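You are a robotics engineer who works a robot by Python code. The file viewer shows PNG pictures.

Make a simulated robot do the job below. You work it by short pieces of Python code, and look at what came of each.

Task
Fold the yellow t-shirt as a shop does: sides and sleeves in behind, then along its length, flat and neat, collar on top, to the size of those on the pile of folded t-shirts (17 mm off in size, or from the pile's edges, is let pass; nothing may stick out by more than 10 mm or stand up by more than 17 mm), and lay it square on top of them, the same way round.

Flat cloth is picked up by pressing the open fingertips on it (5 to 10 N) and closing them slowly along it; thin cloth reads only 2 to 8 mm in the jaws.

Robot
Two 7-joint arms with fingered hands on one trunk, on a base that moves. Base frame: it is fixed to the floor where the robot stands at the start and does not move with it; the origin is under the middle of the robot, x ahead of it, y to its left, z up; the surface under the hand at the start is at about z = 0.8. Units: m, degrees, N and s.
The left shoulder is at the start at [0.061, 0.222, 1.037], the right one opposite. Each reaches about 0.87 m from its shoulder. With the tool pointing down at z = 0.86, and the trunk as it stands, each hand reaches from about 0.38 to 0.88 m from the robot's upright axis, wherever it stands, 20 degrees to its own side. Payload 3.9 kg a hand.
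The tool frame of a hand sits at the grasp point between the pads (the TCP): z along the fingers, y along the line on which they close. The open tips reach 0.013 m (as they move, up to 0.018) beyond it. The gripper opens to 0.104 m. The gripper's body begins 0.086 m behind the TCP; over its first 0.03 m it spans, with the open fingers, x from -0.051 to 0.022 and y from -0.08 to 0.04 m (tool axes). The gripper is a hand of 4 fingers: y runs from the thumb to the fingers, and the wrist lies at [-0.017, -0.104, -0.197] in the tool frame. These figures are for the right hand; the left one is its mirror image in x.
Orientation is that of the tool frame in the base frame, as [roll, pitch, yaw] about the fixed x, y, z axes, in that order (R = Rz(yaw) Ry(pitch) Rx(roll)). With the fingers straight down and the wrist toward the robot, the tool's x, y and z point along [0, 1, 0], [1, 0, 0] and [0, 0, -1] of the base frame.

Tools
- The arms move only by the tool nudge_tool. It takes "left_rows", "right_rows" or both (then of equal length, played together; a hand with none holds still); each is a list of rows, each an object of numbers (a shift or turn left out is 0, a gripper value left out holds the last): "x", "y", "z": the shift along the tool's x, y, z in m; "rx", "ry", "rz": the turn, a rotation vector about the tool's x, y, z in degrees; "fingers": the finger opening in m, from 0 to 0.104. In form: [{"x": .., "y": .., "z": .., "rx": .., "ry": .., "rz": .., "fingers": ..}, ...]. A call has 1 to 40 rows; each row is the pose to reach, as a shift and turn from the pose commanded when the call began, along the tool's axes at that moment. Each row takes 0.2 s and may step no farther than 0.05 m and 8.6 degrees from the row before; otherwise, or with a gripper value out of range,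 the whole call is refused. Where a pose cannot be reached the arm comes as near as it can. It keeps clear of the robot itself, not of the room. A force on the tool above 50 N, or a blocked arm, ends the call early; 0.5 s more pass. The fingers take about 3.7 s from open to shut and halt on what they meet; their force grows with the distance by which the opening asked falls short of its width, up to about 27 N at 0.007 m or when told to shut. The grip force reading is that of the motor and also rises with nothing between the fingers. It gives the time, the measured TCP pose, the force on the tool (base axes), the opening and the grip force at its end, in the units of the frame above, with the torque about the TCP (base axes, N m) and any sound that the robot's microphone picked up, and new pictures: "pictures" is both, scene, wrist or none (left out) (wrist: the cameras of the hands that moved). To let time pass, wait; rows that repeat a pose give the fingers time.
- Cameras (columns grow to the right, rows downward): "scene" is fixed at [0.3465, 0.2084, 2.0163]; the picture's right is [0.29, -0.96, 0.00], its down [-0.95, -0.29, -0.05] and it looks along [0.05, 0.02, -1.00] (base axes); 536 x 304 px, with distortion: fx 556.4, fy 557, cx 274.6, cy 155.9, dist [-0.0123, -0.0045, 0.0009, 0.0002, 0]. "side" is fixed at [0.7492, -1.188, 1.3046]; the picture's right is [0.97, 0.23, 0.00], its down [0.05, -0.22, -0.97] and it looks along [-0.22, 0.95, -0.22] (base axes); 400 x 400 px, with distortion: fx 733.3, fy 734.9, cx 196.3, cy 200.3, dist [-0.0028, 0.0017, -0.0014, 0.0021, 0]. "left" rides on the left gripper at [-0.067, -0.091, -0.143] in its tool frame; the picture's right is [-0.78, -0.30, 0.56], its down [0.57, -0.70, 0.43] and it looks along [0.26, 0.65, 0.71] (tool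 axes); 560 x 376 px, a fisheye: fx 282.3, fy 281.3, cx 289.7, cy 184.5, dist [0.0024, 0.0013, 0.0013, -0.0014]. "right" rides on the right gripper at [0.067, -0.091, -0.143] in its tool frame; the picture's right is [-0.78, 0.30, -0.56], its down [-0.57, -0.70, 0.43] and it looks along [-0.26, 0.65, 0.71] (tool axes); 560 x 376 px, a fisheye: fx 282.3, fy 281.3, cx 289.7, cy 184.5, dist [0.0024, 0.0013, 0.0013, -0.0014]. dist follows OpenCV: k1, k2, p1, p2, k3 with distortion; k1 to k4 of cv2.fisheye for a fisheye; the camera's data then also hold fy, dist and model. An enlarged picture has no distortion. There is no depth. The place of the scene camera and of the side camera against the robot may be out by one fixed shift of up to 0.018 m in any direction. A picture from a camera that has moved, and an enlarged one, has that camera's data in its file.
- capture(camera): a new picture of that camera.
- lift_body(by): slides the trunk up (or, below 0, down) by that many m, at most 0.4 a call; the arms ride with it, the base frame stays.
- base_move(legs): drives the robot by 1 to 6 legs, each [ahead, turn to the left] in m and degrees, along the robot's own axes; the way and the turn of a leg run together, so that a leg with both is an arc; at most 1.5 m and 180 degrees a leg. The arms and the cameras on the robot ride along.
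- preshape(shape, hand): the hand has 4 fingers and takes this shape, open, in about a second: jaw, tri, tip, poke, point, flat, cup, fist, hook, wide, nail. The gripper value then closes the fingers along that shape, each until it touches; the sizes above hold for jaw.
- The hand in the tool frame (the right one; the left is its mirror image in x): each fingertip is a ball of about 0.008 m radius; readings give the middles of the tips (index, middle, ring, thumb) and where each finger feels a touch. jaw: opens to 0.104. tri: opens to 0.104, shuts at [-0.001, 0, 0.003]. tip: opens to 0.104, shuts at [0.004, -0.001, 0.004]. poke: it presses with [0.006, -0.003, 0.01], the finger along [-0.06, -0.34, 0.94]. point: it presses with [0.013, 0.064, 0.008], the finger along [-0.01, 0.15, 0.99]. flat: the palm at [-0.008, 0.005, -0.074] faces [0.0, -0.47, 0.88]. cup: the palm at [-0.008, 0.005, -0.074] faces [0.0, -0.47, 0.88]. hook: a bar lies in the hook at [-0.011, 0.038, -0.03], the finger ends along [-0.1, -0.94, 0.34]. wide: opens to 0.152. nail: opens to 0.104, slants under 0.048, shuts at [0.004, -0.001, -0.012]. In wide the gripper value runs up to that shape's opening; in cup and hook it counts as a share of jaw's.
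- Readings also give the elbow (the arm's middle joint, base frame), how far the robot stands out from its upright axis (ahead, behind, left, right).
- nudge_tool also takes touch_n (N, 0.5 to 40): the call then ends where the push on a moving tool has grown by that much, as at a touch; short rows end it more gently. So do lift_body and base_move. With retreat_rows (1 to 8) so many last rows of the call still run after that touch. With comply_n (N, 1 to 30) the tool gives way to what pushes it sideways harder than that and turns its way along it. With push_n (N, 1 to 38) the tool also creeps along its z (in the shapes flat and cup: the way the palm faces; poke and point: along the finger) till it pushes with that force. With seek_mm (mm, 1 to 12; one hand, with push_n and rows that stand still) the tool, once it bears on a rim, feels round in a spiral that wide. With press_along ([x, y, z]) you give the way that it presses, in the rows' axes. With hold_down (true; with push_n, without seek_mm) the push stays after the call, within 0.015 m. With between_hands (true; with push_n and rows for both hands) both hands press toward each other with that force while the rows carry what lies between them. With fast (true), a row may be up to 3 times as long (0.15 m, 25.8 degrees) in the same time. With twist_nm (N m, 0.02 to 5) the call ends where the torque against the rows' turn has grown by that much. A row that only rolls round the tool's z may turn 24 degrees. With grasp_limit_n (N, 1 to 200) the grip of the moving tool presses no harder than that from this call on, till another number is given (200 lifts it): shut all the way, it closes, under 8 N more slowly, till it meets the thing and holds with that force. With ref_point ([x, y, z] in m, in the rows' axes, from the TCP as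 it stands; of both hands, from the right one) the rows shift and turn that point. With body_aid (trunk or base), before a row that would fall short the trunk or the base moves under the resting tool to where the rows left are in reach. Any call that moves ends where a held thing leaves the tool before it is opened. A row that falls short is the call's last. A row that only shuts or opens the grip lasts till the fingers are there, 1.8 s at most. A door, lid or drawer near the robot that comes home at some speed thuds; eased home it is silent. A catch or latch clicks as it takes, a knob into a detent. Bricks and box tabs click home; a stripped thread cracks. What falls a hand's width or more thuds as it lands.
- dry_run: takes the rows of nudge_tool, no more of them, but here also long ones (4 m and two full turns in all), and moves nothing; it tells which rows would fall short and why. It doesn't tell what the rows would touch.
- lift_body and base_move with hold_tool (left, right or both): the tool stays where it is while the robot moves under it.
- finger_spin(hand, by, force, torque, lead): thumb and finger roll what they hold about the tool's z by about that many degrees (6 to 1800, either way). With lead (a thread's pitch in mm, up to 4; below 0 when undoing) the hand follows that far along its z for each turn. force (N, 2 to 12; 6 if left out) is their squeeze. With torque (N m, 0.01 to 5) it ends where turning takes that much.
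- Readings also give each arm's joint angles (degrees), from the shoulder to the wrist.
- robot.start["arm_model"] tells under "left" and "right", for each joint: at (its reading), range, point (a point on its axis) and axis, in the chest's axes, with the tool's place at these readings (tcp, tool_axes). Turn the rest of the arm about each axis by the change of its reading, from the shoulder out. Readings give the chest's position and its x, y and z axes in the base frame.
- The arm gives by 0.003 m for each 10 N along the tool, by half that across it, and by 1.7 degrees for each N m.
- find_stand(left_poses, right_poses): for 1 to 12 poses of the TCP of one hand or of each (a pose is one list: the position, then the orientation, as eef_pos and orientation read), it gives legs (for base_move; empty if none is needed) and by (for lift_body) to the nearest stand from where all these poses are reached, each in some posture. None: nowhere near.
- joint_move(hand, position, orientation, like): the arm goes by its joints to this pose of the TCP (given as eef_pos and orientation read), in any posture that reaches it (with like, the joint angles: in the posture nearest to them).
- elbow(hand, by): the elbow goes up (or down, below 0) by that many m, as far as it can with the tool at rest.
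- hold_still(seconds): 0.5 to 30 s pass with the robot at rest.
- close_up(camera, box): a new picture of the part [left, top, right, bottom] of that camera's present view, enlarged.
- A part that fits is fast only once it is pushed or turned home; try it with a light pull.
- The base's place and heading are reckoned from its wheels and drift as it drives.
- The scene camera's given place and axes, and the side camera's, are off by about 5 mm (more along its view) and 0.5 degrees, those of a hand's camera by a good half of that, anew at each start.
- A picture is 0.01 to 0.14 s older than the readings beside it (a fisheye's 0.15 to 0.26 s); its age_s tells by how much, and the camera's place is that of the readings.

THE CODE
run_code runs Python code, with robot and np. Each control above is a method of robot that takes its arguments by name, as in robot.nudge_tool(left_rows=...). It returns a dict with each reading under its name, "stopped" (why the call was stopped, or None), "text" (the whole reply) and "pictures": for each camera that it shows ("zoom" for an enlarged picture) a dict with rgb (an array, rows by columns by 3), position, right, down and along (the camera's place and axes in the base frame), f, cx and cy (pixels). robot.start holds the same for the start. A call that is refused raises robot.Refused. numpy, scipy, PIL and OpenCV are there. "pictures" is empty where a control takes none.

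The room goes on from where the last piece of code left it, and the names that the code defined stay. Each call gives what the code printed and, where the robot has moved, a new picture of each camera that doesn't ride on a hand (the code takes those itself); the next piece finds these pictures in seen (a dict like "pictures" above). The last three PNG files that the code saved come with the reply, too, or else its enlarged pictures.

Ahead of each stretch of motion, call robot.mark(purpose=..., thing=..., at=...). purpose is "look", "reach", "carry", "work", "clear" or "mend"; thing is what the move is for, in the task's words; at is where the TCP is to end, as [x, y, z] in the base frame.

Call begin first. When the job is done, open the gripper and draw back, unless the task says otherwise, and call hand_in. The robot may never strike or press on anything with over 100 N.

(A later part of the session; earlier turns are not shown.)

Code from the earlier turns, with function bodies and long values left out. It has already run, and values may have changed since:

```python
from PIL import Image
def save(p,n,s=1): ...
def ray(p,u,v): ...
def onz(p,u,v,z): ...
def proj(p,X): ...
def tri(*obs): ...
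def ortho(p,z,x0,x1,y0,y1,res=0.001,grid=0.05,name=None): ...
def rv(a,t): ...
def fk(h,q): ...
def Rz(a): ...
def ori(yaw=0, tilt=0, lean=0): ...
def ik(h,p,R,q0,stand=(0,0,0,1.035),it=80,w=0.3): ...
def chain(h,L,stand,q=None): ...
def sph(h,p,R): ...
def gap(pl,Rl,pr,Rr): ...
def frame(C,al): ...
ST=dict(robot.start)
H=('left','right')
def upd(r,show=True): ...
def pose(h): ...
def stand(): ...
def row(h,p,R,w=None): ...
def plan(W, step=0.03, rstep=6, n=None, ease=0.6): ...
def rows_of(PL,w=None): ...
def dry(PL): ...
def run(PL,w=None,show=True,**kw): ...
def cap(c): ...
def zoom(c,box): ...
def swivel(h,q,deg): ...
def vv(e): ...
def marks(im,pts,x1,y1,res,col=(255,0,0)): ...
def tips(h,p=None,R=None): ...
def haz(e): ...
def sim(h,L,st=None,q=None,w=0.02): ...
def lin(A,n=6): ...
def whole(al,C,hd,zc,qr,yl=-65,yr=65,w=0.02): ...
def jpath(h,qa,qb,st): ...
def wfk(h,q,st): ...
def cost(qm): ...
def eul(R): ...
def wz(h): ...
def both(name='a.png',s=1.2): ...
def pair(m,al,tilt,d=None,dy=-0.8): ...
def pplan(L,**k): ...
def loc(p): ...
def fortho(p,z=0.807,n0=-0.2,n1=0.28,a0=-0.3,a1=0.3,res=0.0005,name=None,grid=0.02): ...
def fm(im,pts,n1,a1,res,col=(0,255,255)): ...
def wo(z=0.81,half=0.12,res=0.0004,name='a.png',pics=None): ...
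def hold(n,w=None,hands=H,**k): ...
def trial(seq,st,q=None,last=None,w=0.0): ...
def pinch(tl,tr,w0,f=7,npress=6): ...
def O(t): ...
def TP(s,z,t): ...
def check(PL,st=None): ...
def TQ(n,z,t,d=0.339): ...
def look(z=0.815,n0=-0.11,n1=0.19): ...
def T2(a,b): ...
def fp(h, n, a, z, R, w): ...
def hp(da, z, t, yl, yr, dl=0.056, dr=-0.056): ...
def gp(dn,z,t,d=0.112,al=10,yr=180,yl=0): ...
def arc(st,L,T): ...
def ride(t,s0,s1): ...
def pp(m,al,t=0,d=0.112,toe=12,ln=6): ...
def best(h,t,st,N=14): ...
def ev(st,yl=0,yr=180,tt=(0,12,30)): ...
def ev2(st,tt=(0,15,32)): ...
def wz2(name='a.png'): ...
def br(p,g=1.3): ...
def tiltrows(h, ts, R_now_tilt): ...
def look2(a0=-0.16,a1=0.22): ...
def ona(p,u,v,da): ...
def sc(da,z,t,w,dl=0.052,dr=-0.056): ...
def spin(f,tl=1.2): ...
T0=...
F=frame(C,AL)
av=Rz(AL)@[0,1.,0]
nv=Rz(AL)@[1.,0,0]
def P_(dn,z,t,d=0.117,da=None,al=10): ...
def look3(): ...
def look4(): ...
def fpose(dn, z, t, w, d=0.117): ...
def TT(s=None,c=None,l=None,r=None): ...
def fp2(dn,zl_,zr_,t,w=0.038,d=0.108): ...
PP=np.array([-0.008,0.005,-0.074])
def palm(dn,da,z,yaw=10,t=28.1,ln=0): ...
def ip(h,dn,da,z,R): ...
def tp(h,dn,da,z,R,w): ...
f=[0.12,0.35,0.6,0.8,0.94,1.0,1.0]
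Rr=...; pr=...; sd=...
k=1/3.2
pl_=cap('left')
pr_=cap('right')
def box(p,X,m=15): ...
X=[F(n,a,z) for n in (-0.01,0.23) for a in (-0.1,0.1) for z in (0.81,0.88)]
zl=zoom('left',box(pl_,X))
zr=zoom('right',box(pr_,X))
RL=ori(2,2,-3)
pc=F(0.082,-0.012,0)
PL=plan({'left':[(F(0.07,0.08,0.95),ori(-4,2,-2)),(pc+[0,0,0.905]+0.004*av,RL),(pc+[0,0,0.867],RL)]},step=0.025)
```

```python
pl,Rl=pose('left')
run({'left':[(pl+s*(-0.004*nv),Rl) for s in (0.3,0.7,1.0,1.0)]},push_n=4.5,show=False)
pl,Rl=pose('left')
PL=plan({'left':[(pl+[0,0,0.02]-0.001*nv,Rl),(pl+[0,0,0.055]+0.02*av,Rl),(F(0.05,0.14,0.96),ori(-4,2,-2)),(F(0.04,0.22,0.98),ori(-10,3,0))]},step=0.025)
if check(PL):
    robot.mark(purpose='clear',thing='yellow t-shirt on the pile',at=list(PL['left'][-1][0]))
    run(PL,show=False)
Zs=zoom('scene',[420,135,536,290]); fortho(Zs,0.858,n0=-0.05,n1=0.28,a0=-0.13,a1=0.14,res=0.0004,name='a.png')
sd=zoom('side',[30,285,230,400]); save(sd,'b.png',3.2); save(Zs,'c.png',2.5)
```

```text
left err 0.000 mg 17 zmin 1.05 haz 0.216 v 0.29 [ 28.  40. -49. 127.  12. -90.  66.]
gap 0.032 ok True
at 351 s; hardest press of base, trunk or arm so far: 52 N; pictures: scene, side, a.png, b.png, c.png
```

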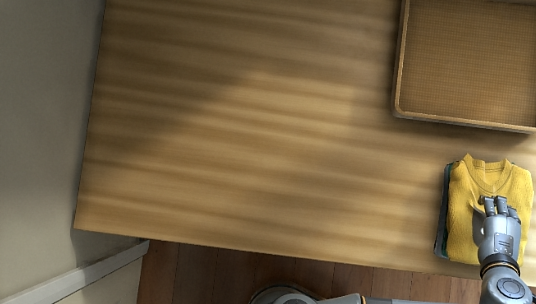

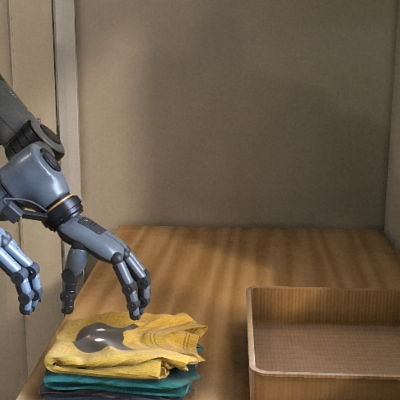

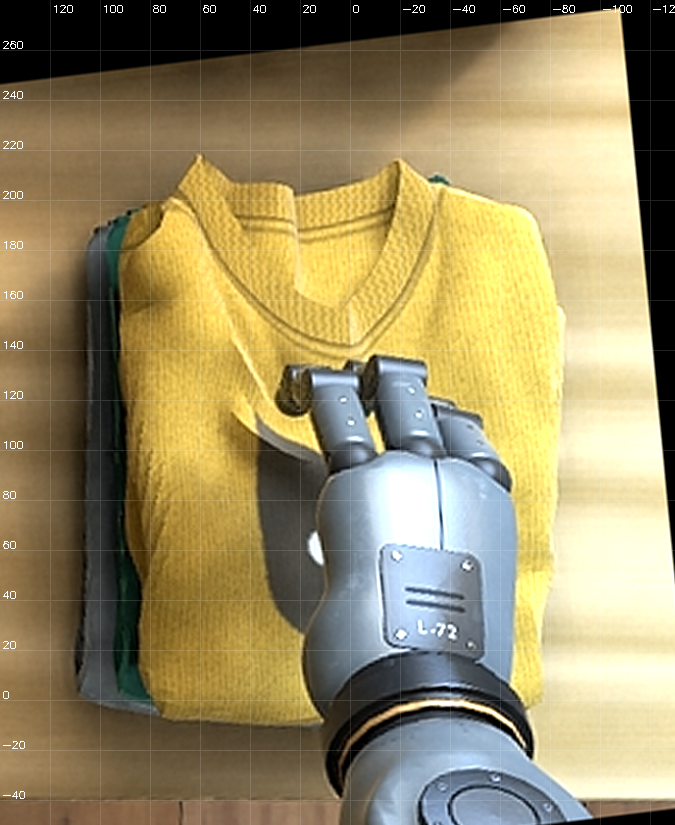

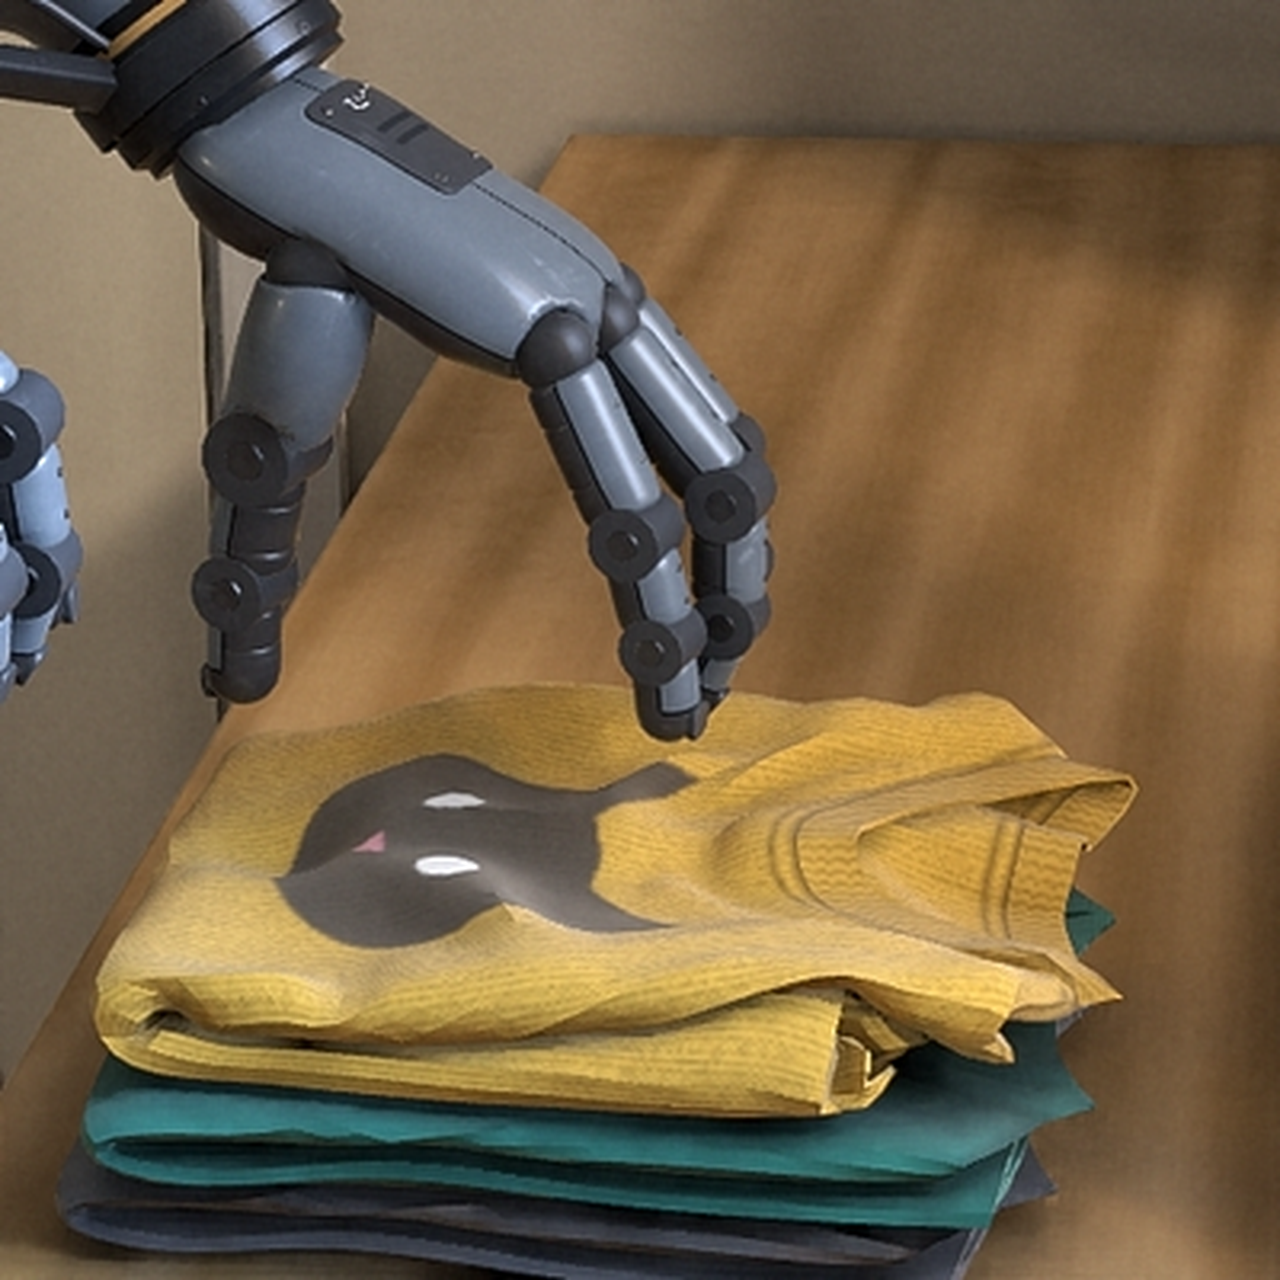

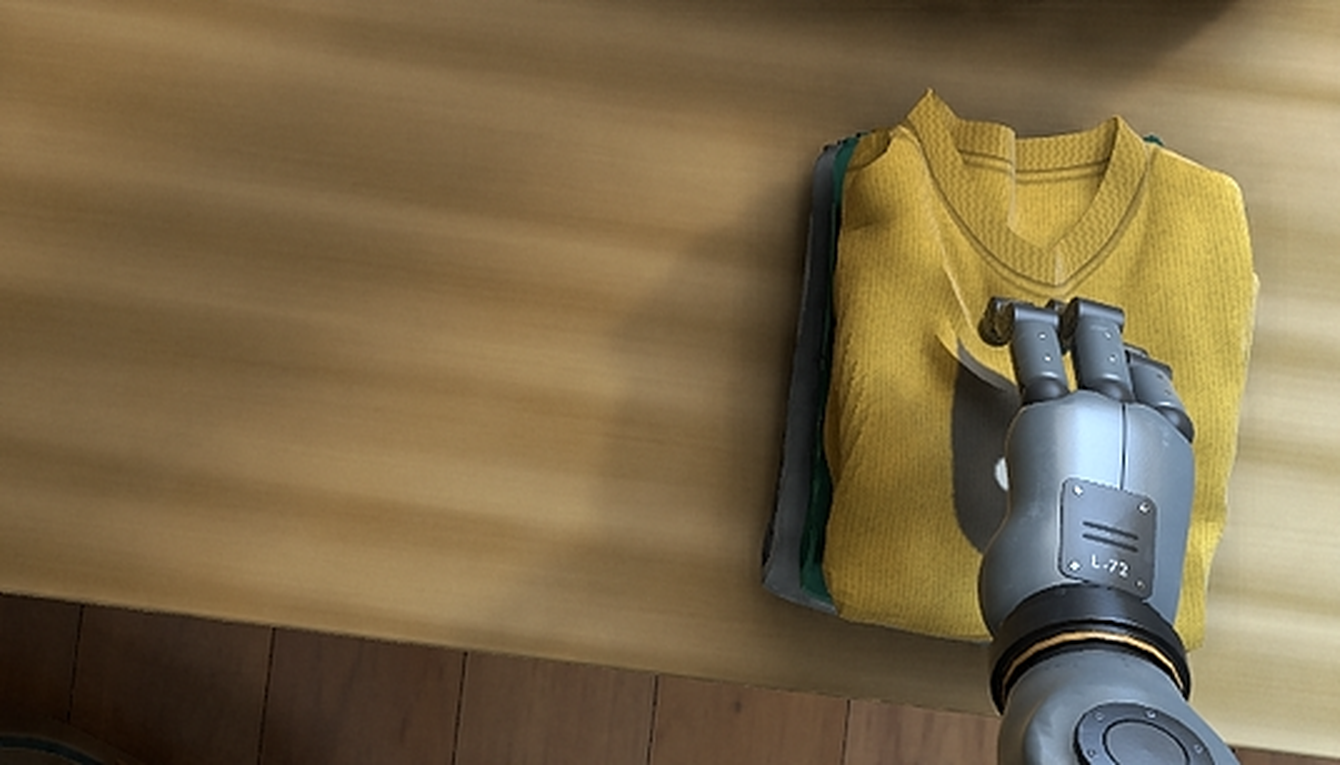

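```python
print(ST.get('stopped'))
print(ST.get('text','')[:2500])
Zs=zoom('scene',[420,135,536,290]); sd=zoom('side',[30,285,230,400])
```

```text
stopped in row 4 (left hand): the held thing left the tool; the commanded pose is now the measured one
time_s: 0.0
left_eef_pos: [0.3549, 0.5098, 1.0186]
left_orientation: [-179.5, -0.3, 89.8]
left_force: [0.0, 0.0, 0.0]
left_ft_torque: [0.0, 0.0, 0.0]
left_width: 0.1038
left_grasp_force: 0.1
left_shape: jaw
left_fingertips: [[-0.0121, 0.059, 0.0026], [0.0111, 0.0603, 0.0044], [0.0353, 0.0603, -0.0008], [-0.0001, -0.0598, 0.0013]]
left_joint angles: [-27.1, 69.1, 68.5, 124.5, 90.5, -97.7, 10.4]
left_elbow: [-0.0011, 0.499, 0.9721]
right_eef_pos: [0.5044, 0.007, 1.1095]
right_orientation: [179.8, -0.1, 90.3]
right_force: [0.0, 0.0, 0.0]
right_ft_torque: [0.0, 0.0, 0.0]
right_width: 0.1036
right_grasp_force: 0.1
right_shape: jaw
right_fingertips: [[0.0124, 0.0586, 0.0034], [-0.0112, 0.06, 0.0044], [-0.035, 0.059, 0.0], [0.0008, -0.06, 0.0011]]
right_joint angles: [104.7, 50.0, -54.0, 91.9, -101.4, 101.1, -118.2]
right_elbow: [0.333, -0.3221, 1.178]
trunk travel left (down, up): [-0.488, 0.452]
robot x, y, heading: [-0.0006, -0.0001, -0.1]
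stands out: [0.58, 0.24, 0.57, 0.4]
chest position: [0.0003, 0.0002, 1.0351]
chest axes: [[1.0, 0.0, -0.0001], [0.0, 1.0, -0.0002], [0.0001, 0.0002, 1.0]]
at 351 s; hardest press of base, trunk or arm so far: 52 N; pictures: 502_zoom.png, 503_zoom.png
```

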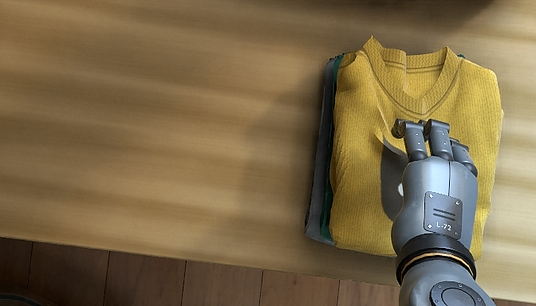

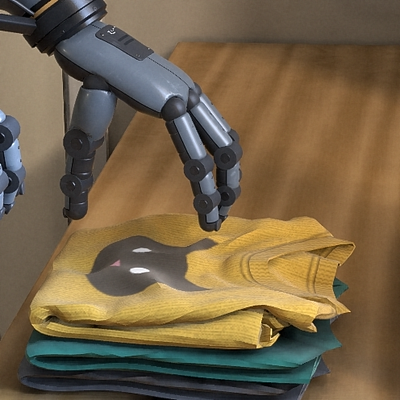

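```python
p,R=pose('left'); print(p,loc(p),tips('left'))
PL=plan({'left':[(F(0.05,0.04,0.945),ori(2,2,-1)),(F(0.04,0.22,0.98),ori(-6,3,0))]},step=0.03)
if check(PL):
    robot.mark(purpose='clear',thing='yellow t-shirt',at=[float(x) for x in PL['left'][-1][0]])
    run(PL)
    print(ST['stopped'])
Zs=zoom('scene',[420,135,536,290]); sd=zoom('side',[30,285,230,400])
fortho(Zs,0.858,n0=-0.05,n1=0.28,a0=-0.13,a1=0.14,res=0.0004,name='a.png')
Image.fromarray(sd['rgb']).resize((1280,1280),Image.BICUBIC).save('b.png')
print(Zs['rgb'].shape,sd['rgb'].shape)
```

```text
[ 0.3954 -0.2361  0.9073] [0.0705 0.0058] [[ 0.449  -0.2462  0.906 ]
 [ 0.4485 -0.2234  0.9044]
 [ 0.446  -0.2009  0.9074]
 [ 0.3419 -0.2386  0.9027]]
left err 0.000 mg 18 zmin 1.05 haz 0.225 v 0.28 [ 27.  38. -49. 126.   9. -94.  67.]
gap 0.052 ok True
t 353.6 stopped: None | base [-0.1926, -0.0195, -10.3] chest z 1.255 out [0.64, 0.24, 0.45, 0.57]
  l [0.328, -0.0305, 0.9798] [177.2, 0.2, 84.2] F [0.1, 0.3, 0.0] w 0.0895 g 0.0 
     q [29.9, 40.5, -50.8, 126.4, 12.0, -92.8, 70.9] elb [0.1049, 0.312, 1.0669]
  r [0.3106, -0.399, 0.9705] [171.7, -1.7, 99.8] F [0.4, 0.3, -0.8] w 0.0904 g 0.0 
     q [7.9, 70.6, -21.7, 120.3, 50.5, -45.4, 25.4] elb [-0.158, -0.5241, 1.154]
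   left joints allow a turn about the tool's z of [250.0, -30.0]
   hardest press of base, trunk or arm so far 52 N
   stops so far 1
None
(306, 536, 3) (400, 400, 3)
at 354 s; hardest press of base, trunk or arm so far: 52 N; pictures: scene, side, a.png, b.png
```

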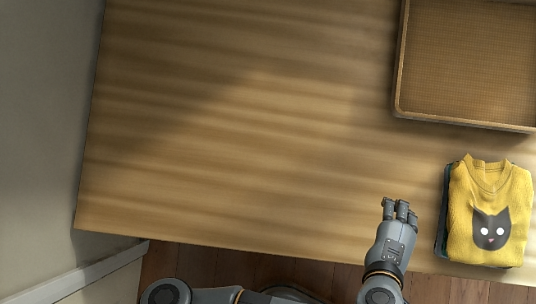

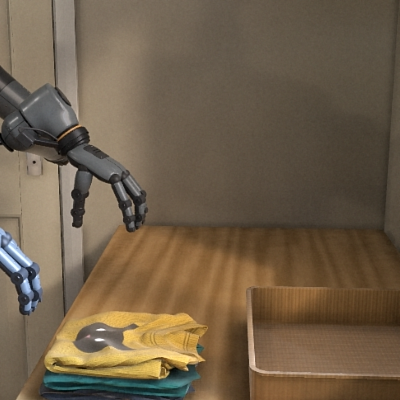

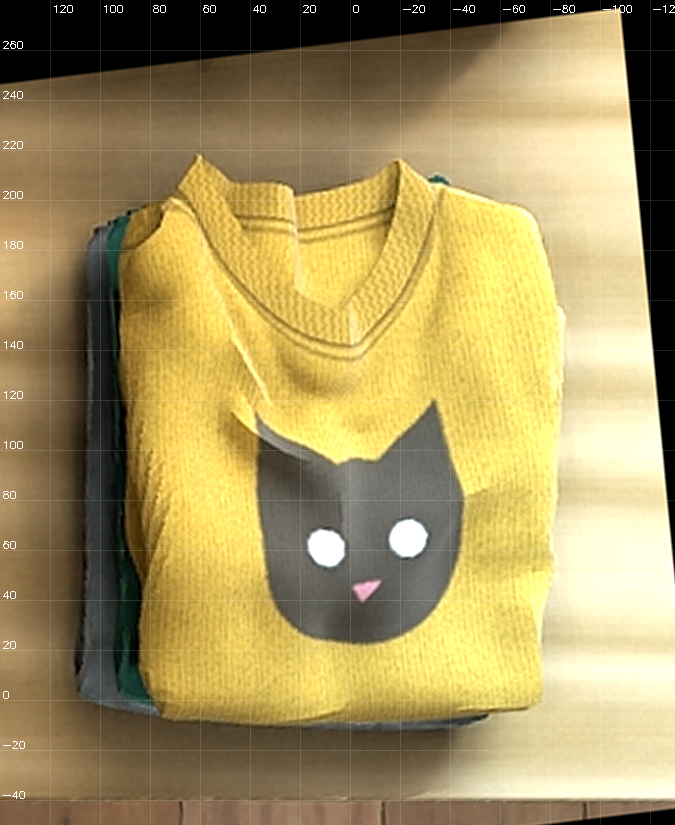

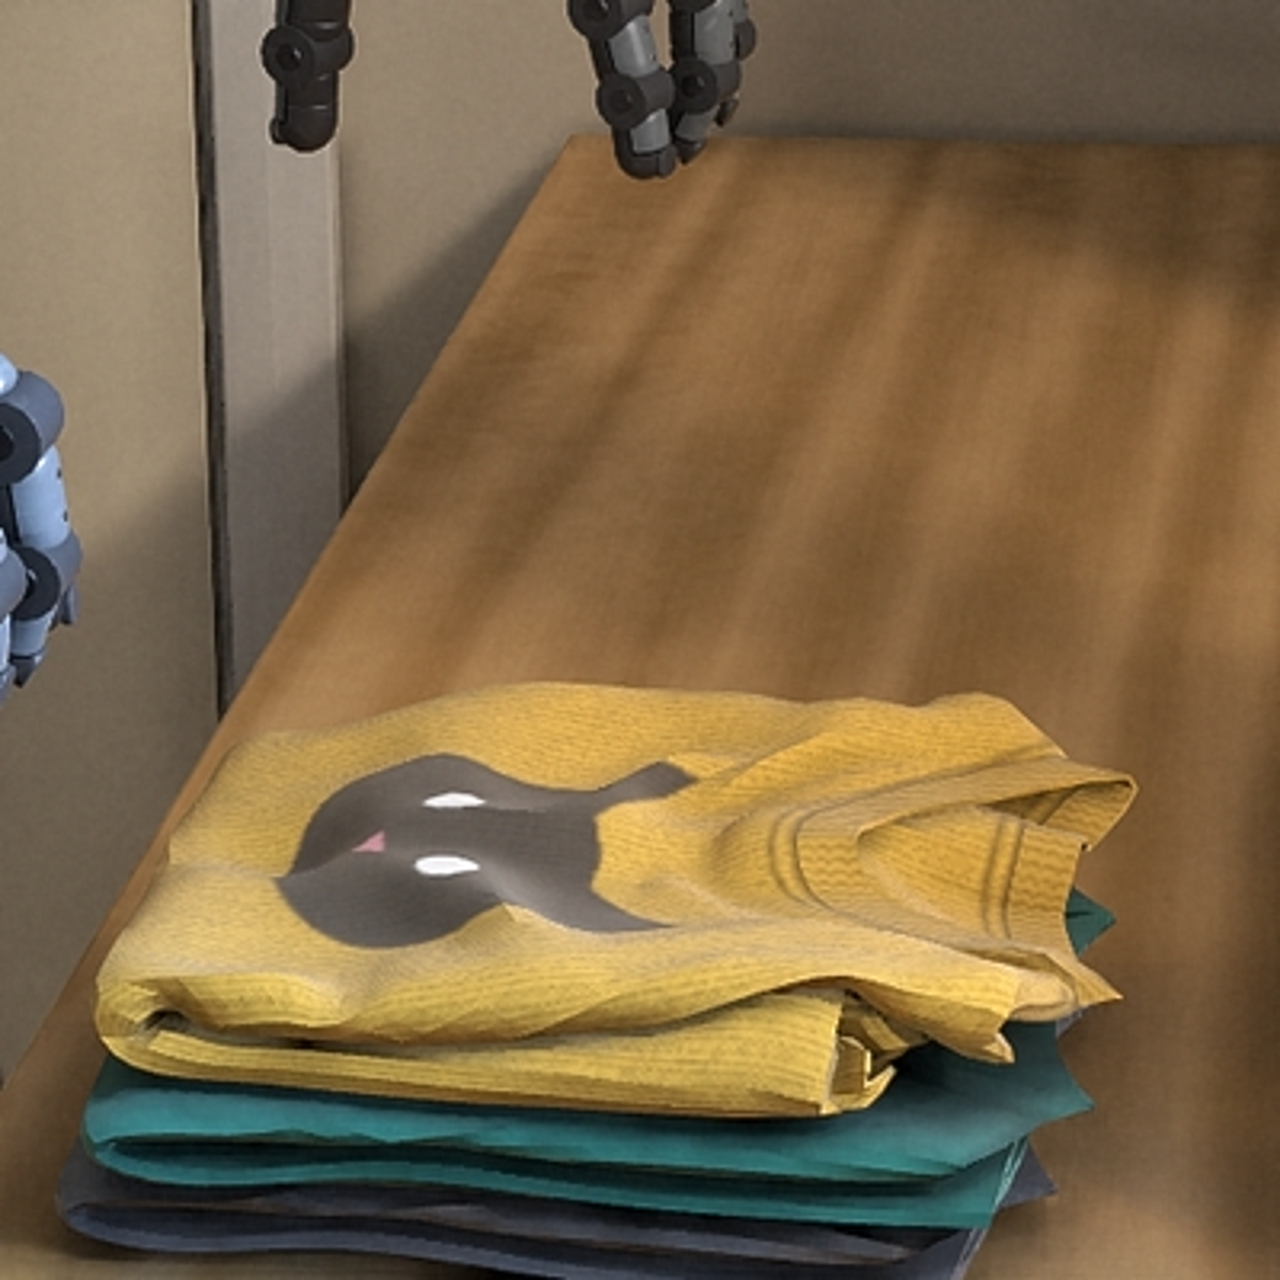

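```python
Image.fromarray(Zs['rgb']).resize((1340,765),Image.BICUBIC).save('c.png')
Z2=zoom('scene',[425,145,536,275])
print(Z2['rgb'].shape)
s2=zoom('side',[90,300,215,385]); Image.fromarray(s2['rgb']).resize((1200,1200),Image.BICUBIC).save('d.png')
```

```text
(306, 536, 3)
at 354 s; hardest press of base, trunk or arm so far: 52 N; pictures: c.png, d.png
```

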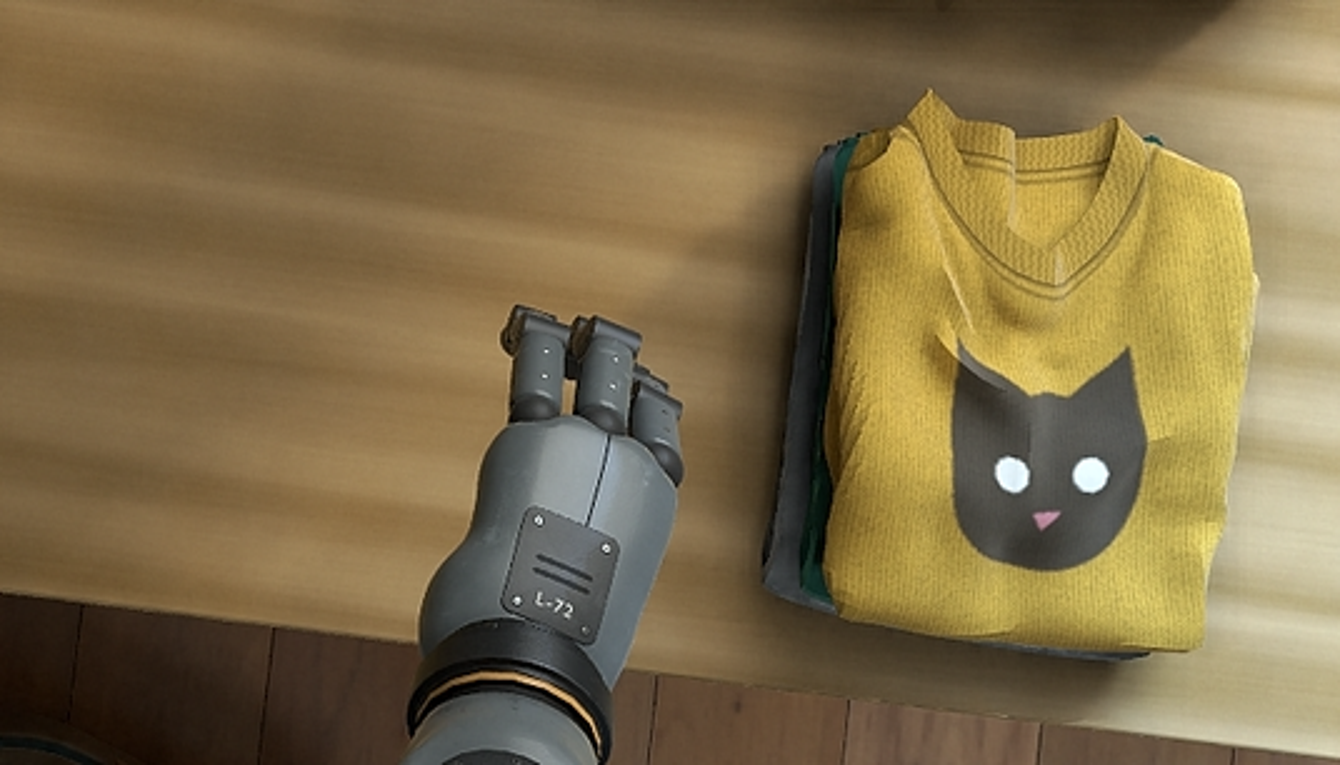

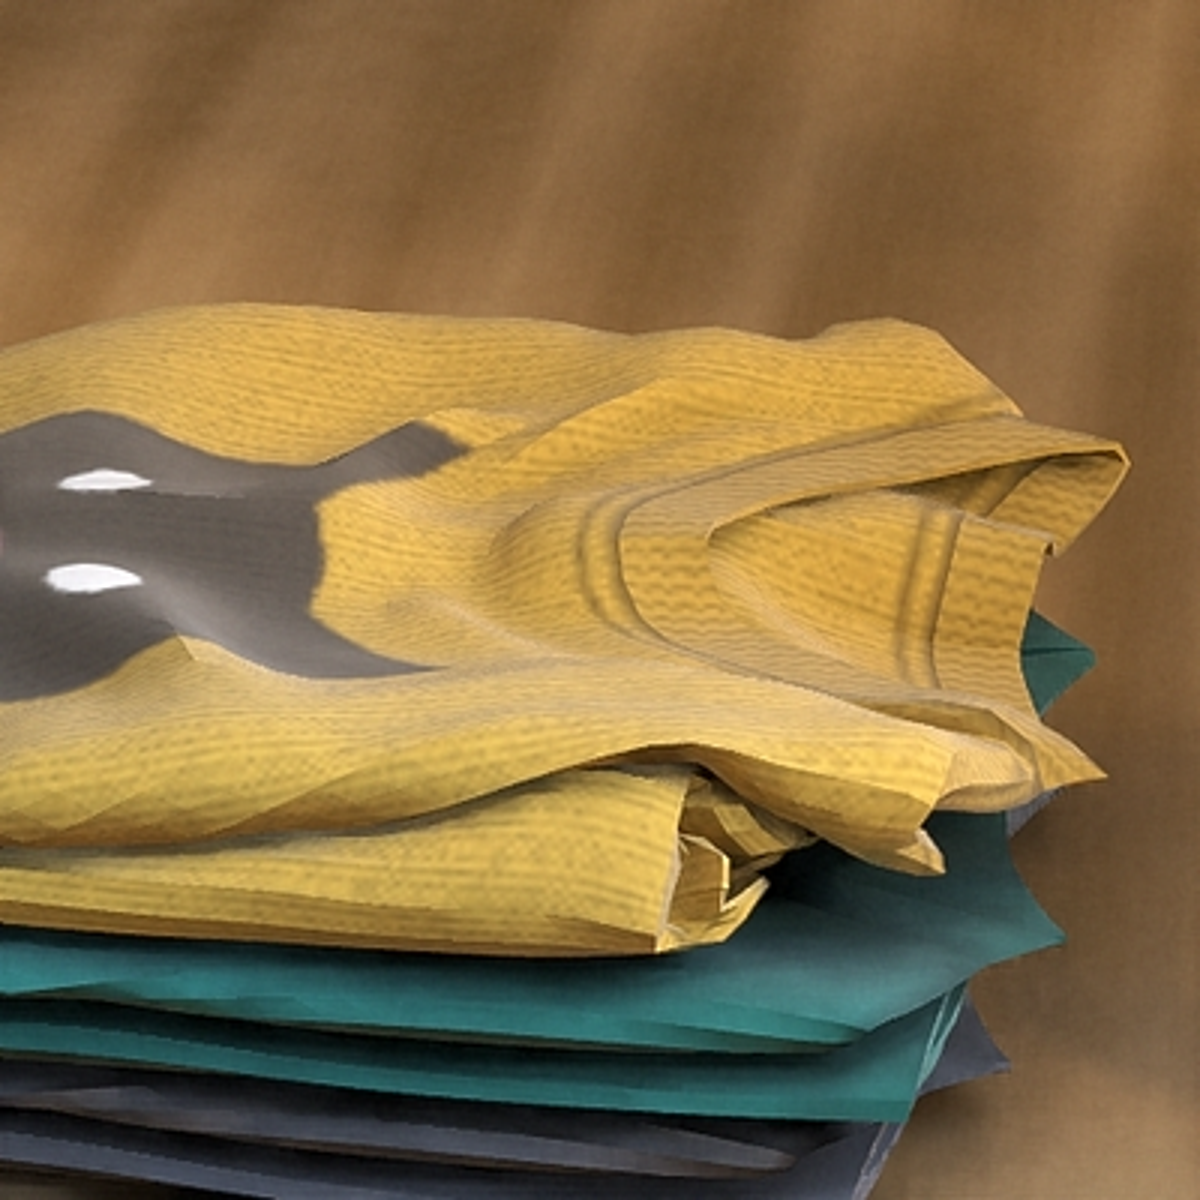

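```python
for n_,s_,c_ in [('Lear',(672,762),(960,342)),('Rear',(675,928),(1130,347)),('Leye',(455,800),(1012,473)),('Reye',(447,865),(1091,474)),('nose',(372,843),(1047,520)),('Ltip',(1135,782),(930,89)),('Rtip',(1122,997),(1117,116)),('V',(860,835),(1050,247)),('backpleat',(1085,848),(1012,130)),('chin',(278,880),(1060,570)),('Rcheek',(508,905),(1148,438)),('Lshoulder',(985,695),(890,140)),('head',(597,815),(1035,395))]:
    print(n_,TT(s=s_,c=c_))
for u,v,da in [(540,683,0.08),(540,683,0.07),(540,683,0.06),(700,690,0.07),(850,702,0.05),(850,702,0.07),(980,693,0.07),(980,693,0.08),(440,755,0.037),(830,978,-0.08),(240,745,0.075),(130,980,-0.075)]:
    print(u,v,da,ona(sd,u/3.2,v/3.2,da))
```

```text
Lear (array([0.109, 0.042, 0.875]), [0.0038, 0.0038])
Rear (array([ 0.118, -0.031,  0.867]), [0.0019, 0.0019])
Leye (array([0.06 , 0.016, 0.876]), [0.0018, 0.0018])
Reye (array([ 0.064, -0.017,  0.874]), [0.0015, 0.0015])
nose (array([ 0.043, -0.002,  0.872]), [0.0011, 0.0011])
Ltip (array([0.216, 0.062, 0.865]), [0.0013, 0.0013])
Rtip (array([ 0.216, -0.023,  0.849]), [0.001, 0.001])
V (array([0.155, 0.008, 0.873]), [0.0017, 0.0017])
backpleat (array([0.204, 0.026, 0.863]), [0.0, 0.0])
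chin (array([ 0.023, -0.011,  0.867]), [0.0009, 0.0009])
Rcheek (array([ 0.081, -0.039,  0.875]), [0.0016, 0.0016])
Lshoulder (array([0.185, 0.081, 0.879]), [0.0077, 0.0077])
head (array([0.094, 0.01 , 0.876]), [0.0013, 0.0013])
540 683 0.08 [0.068 0.08  0.88 ]
540 683 0.07 [0.069 0.07  0.884]
540 683 0.06 [0.071 0.06  0.888]
700 690 0.07 [0.108 0.07  0.883]
850 702 0.05 [0.147 0.05  0.888]
850 702 0.07 [0.145 0.07  0.88 ]
980 693 0.07 [0.177 0.07  0.883]
980 693 0.08 [0.176 0.08  0.879]
440 755 0.037 [0.051 0.037 0.878]
830 978 -0.08 [ 0.155 -0.08   0.878]
240 745 0.075 [-0.006  0.075  0.864]
130 980 -0.075 [ 0.004 -0.075  0.872]
at 354 s; hardest press of base, trunk or arm so far: 52 N; pictures: none, as the robot has not moved
```

```python
pl=robot.capture(camera='left')['pictures']['left']; pr=robot.capture(camera='right')['pictures']['right']
Image.fromarray(np.hstack([pl['rgb'],pr['rgb']])).resize((1456,489),Image.BICUBIC).save('a.png')
for p_ in (pl,pr):
    print(p_['position'],proj(p_,np.array([F(0.1,0,0.87),F(0,0.09,0.87),F(0.21,0.09,0.87),F(0,-0.09,0.87),F(0.21,-0.09,0.87)])))
print(PP)
```

```text
[ 0.2248 -0.0868  1.1189] [[447.3572  94.9575]
 [478.1928 196.8591]
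 [342.4226 115.5709]
 [550.5635  76.5707]
 [417.0063  35.9791]]
[ 0.1915 -0.3555  1.1013] [[171.9594 119.4954]
 [ 59.0211 121.1395]
 [165.5143  54.9372]
 [195.9525 221.6239]
 [259.132  119.6959]]
[-0.008  0.005 -0.074]
at 354 s; hardest press of base, trunk or arm so far: 52 N; pictures: a.png
```

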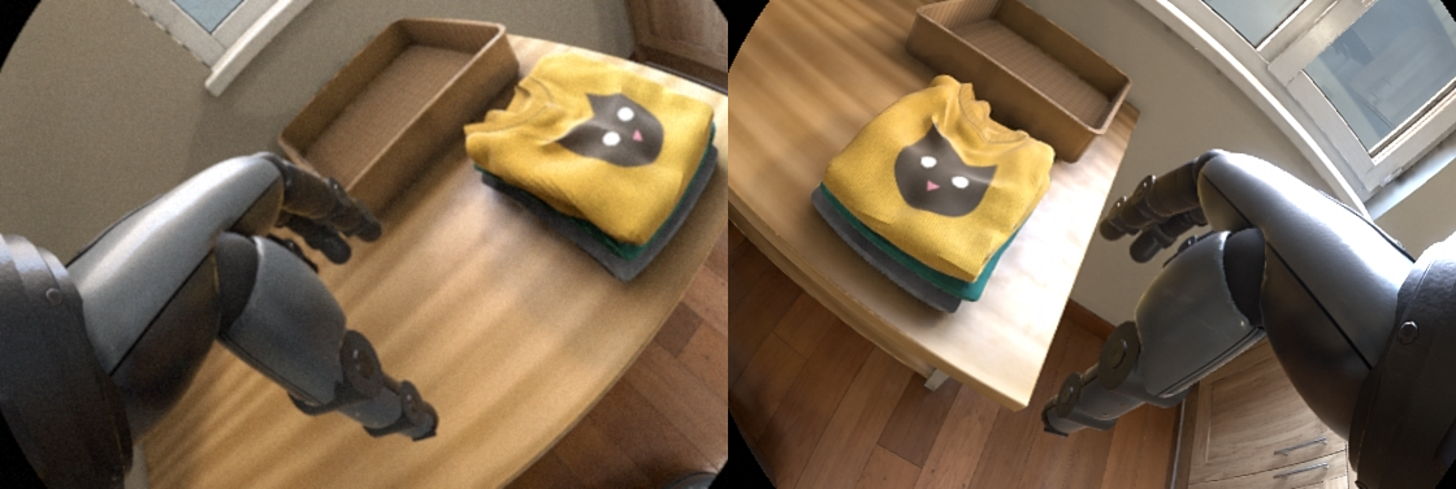

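```python
zl_=zoom('left',[345,25,560,225]); zr_=zoom('right',[50,45,265,245])
Image.fromarray(zl_['rgb']).resize((1400,int(1400*zl_['rgb'].shape[0]/zl_['rgb'].shape[1])),Image.BICUBIC).save('a.png')
Image.fromarray(zr_['rgb']).resize((1400,int(1400*zr_['rgb'].shape[0]/zr_['rgb'].shape[1])),Image.BICUBIC).save('b.png')
print(zl_['rgb'].shape)
```

```text
(560, 560, 3)
at 354 s; hardest press of base, trunk or arm so far: 52 N; pictures: a.png, b.png
```

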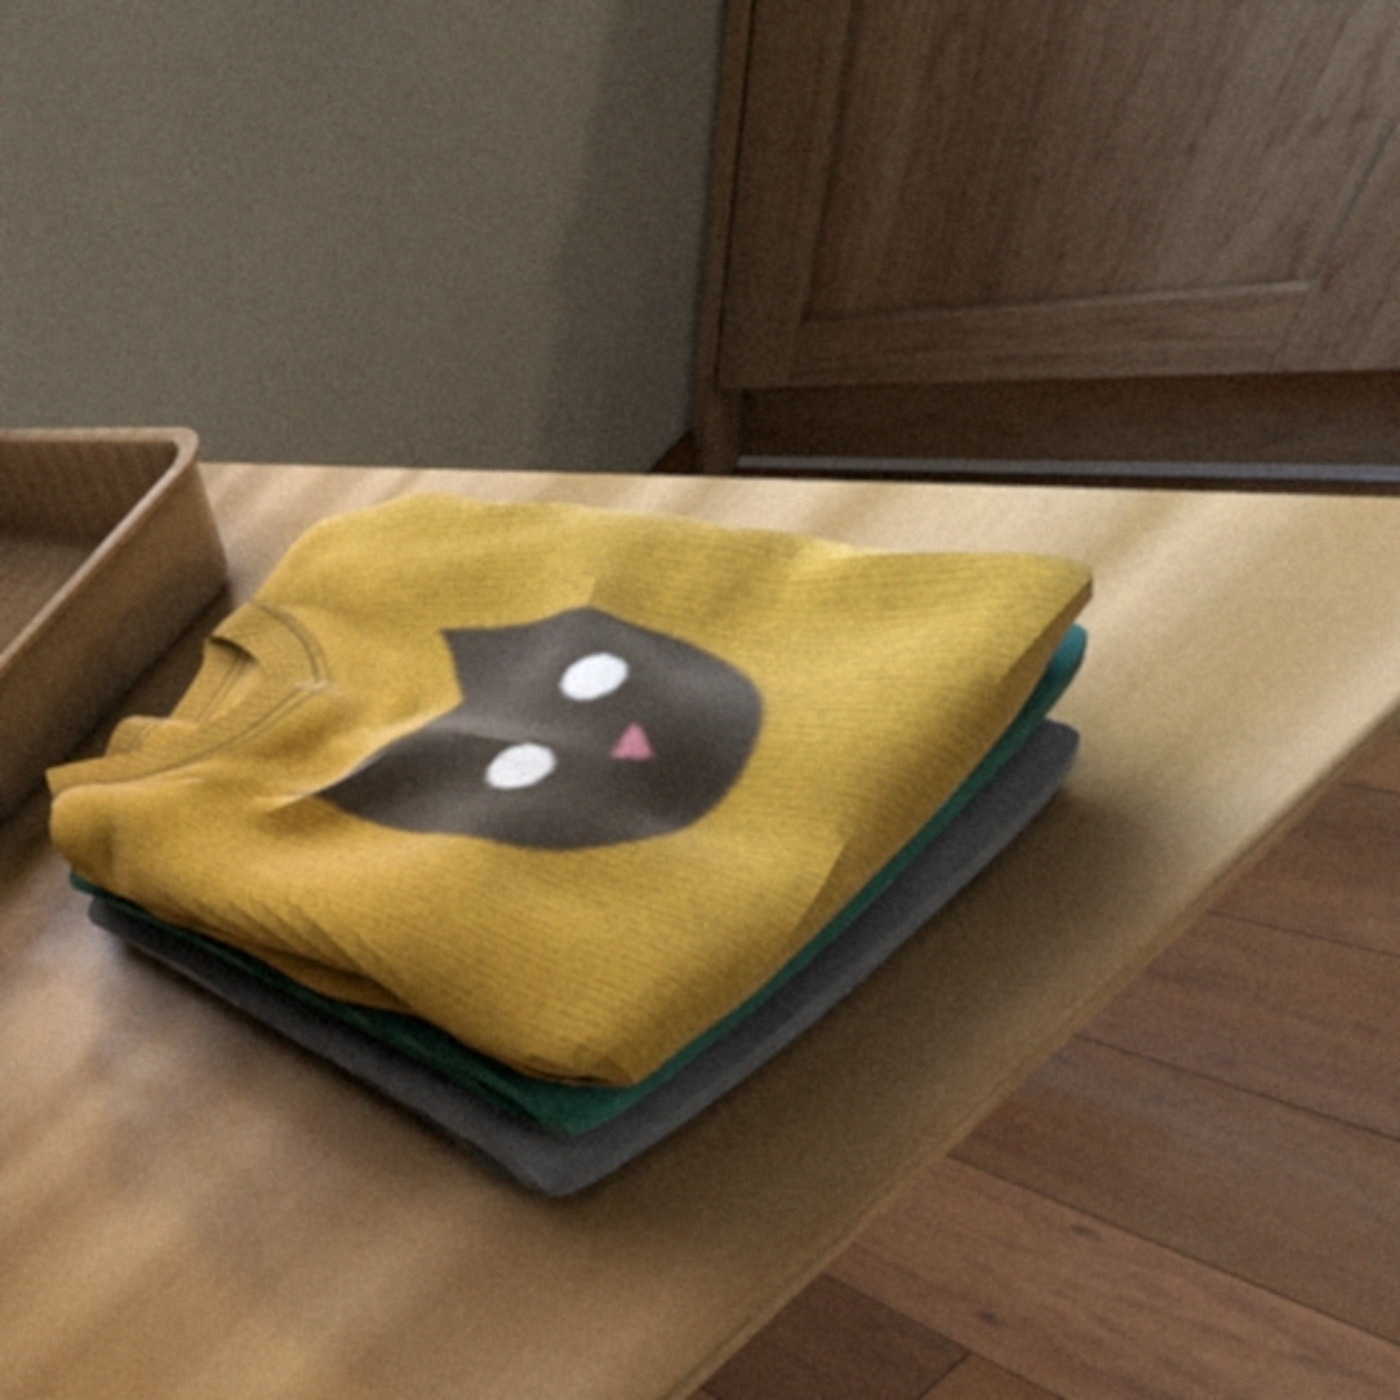

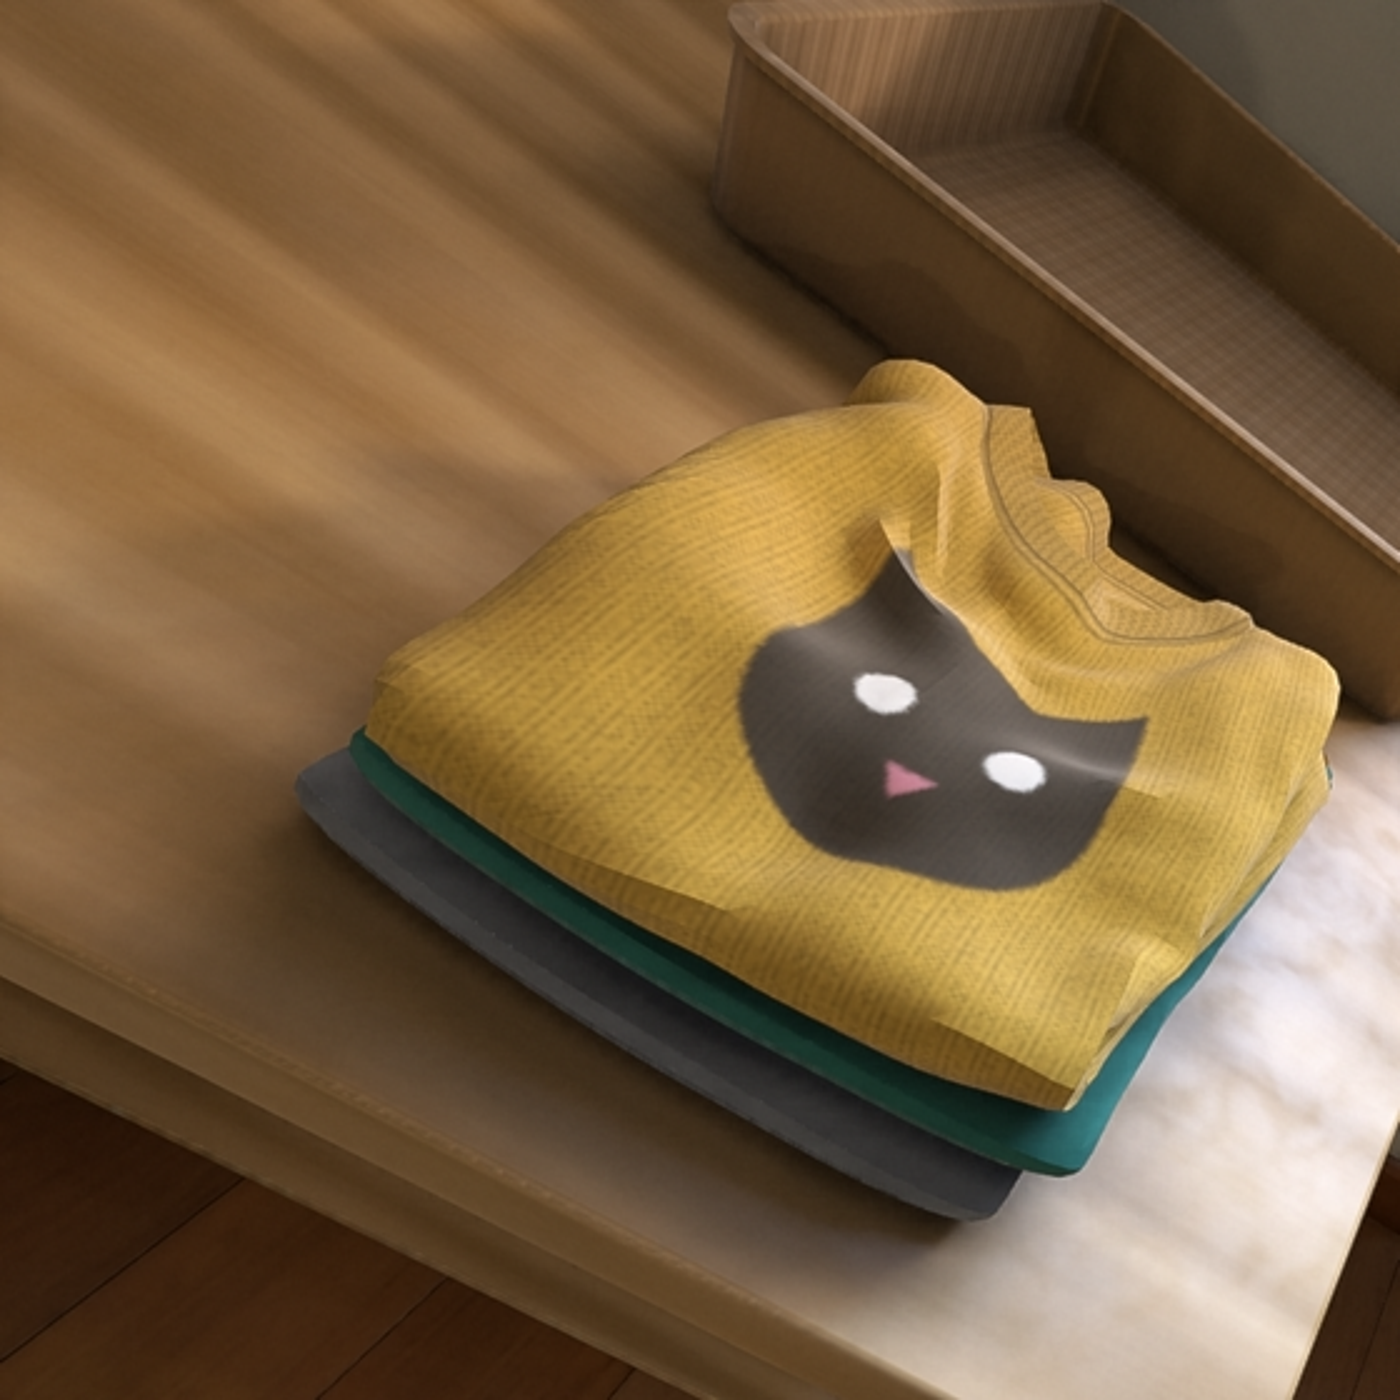

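```python
for u,v in [(580,520),(700,445),(780,415),(905,360)]:
    print((u,v),[list(ona(zr_,u/2.5,v/2.5,da)) for da in (0.06,0.07,0.08)])
def T2(*o):
    X,e=tri(*o); return np.round([*loc(X),X[2]],3),e
for n_,l_,r_ in [('Leye',(520,765),(885,693)),('Reye',(594,676),(1015,771)),('Lear',(315,797),(903,549)),('Rear',(440,630),(1150,715)),('Ltip',(47,768),(1030,408)),('ridge',(270,807),(880,517))]:
    print(n_,T2((zl_,l_[0]/2.5,l_[1]/2.5),(zr_,r_[0]/2.5,r_[1]/2.5)))
PPL=np.array([0.008,0.005,-0.074])
def palmL(dn,da,z,yaw=10,t=29,ln=0):
    R=ori(yaw,t,ln); return F(dn,da,z)-R@PPL,R
for yaw in (10,0,-5):
    PL=plan({'left':[palmL(0.06,0.12,0.97,yaw,24),palmL(0.068,0.062,0.93,yaw),palmL(0.068,0.055,0.876,yaw)]},step=0.025)
    print(yaw,len(PL['left']),check(PL))
```

```text
(580, 520) [[np.float64(0.039), np.float64(0.06), np.float64(0.9)], [np.float64(0.053), np.float64(0.07), np.float64(0.886)], [np.float64(0.067), np.float64(0.08), np.float64(0.871)]]
(700, 445) [[np.float64(0.071), np.float64(0.06), np.float64(0.907)], [np.float64(0.087), np.float64(0.07), np.float64(0.892)], [np.float64(0.104), np.float64(0.08), np.float64(0.878)]]
(780, 415) [[np.float64(0.097), np.float64(0.06), np.float64(0.906)], [np.float64(0.115), np.float64(0.07), np.float64(0.891)], [np.float64(0.134), np.float64(0.08), np.float64(0.877)]]
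(905, 360) [[np.float64(0.146), np.float64(0.06), np.float64(0.906)], [np.float64(0.168), np.float64(0.07), np.float64(0.892)], [np.float64(0.19), np.float64(0.08), np.float64(0.878)]]
Leye (array([0.064, 0.007, 0.879]), [0.0026, 0.0026])
Reye (array([ 0.067, -0.026,  0.877]), [0.0028, 0.0028])
Lear (array([0.108, 0.033, 0.879]), [0.0046, 0.0046])
Rear (array([ 0.122, -0.039,  0.871]), [0.0034, 0.0034])
Ltip (array([0.217, 0.053, 0.871]), [0.0026, 0.0026])
ridge (array([0.116, 0.043, 0.879]), [0.0027, 0.0027])
left err 0.000 mg 20 zmin 1.04 haz 0.230 v 0.28 [ 44.  -1. -79.  49. -22. -76. 113.]
gap 0.087 ok True
10 13 True
left err 0.000 mg 20 zmin 1.04 haz 0.228 v 0.28 [ 42.   5. -78.  57. -27. -68. 109.]
gap 0.109 ok True
0 13 True
left err 0.000 mg 19 zmin 1.04 haz 0.227 v 0.28 [ 40.   8. -77.  59. -29. -63. 107.]
gap 0.120 ok True
-5 14 True
at 354 s; hardest press of base, trunk or arm so far: 52 N; pictures: none, as the robot has not moved
```

```python
PL=plan({'left':[palmL(0.06,0.11,0.965,6,24),palmL(0.066,0.062,0.925,8),palmL(0.066,0.052,0.878,8)]},step=0.022)
print(robot.dry_run(**rows_of(PL,None))['text'])
robot.mark(purpose='reach',thing='yellow t-shirt',at=[float(x) for x in PL['left'][-1][0]])
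upd(robot.preshape(shape='flat',hand='left'),False)
PL=plan({'left':[palmL(0.06,0.11,0.965,6,24),palmL(0.066,0.062,0.925,8),palmL(0.066,0.058,0.905,8)]},step=0.022)
if check(PL):
    run(PL)
T_=tips('left'); print([np.round([*loc(t),t[2]],3) for t in T_])
Zs=zoom('scene',[420,135,536,290]); sd=zoom('side',[30,285,230,400])
fortho(Zs,0.88,n0=-0.05,n1=0.28,a0=-0.13,a1=0.14,res=0.0004,name='a.png')
Image.fromarray(sd['rgb']).resize((1280,1280),Image.BICUBIC).save('b.png')
```

```text
every row is in reach
left fingertips at the last pose, as now bent (base frame): [[0.464, -0.2, 0.833], [0.462, -0.177, 0.834], [0.456, -0.155, 0.837], [0.37, -0.201, 0.782]]
left err 0.000 mg 19 zmin 1.04 haz 0.229 v 0.28 [ 43.   4. -76.  59. -23. -78. 108.]
gap 0.093 ok True
t 357.5 stopped: None | base [-0.1926, -0.0195, -10.3] chest z 1.2547 out [0.72, 0.24, 0.29, 0.57]
  l [0.4139, -0.1889, 0.8379] [150.7, -0.3, 97.7] F [0.3, 0.5, -1.2] w 0.0959 g 0.0 
     q [43.7, 4.2, -77.1, 59.4, -22.8, -78.2, 107.9] elb [0.115, 0.1181, 1.047]
  r [0.3105, -0.3989, 0.9706] [171.7, -1.7, 99.8] F [0.1, 0.2, -0.3] w 0.0904 g 0.0 
     q [8.0, 70.6, -21.7, 120.3, 50.6, -45.4, 25.4] elb [-0.158, -0.5241, 1.154]
   left joints allow a turn about the tool's z of [120.0, -30.0]
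   hardest press of base, trunk or arm so far 52 N
   stops so far 1
[array([0.168, 0.03 , 0.905]), array([0.181, 0.057, 0.906]), array([0.172, 0.085, 0.906]), array([0.121, 0.007, 0.906])]
at 358 s; hardest press of base, trunk or arm so far: 52 N; pictures: scene, side, a.png, b.png
```

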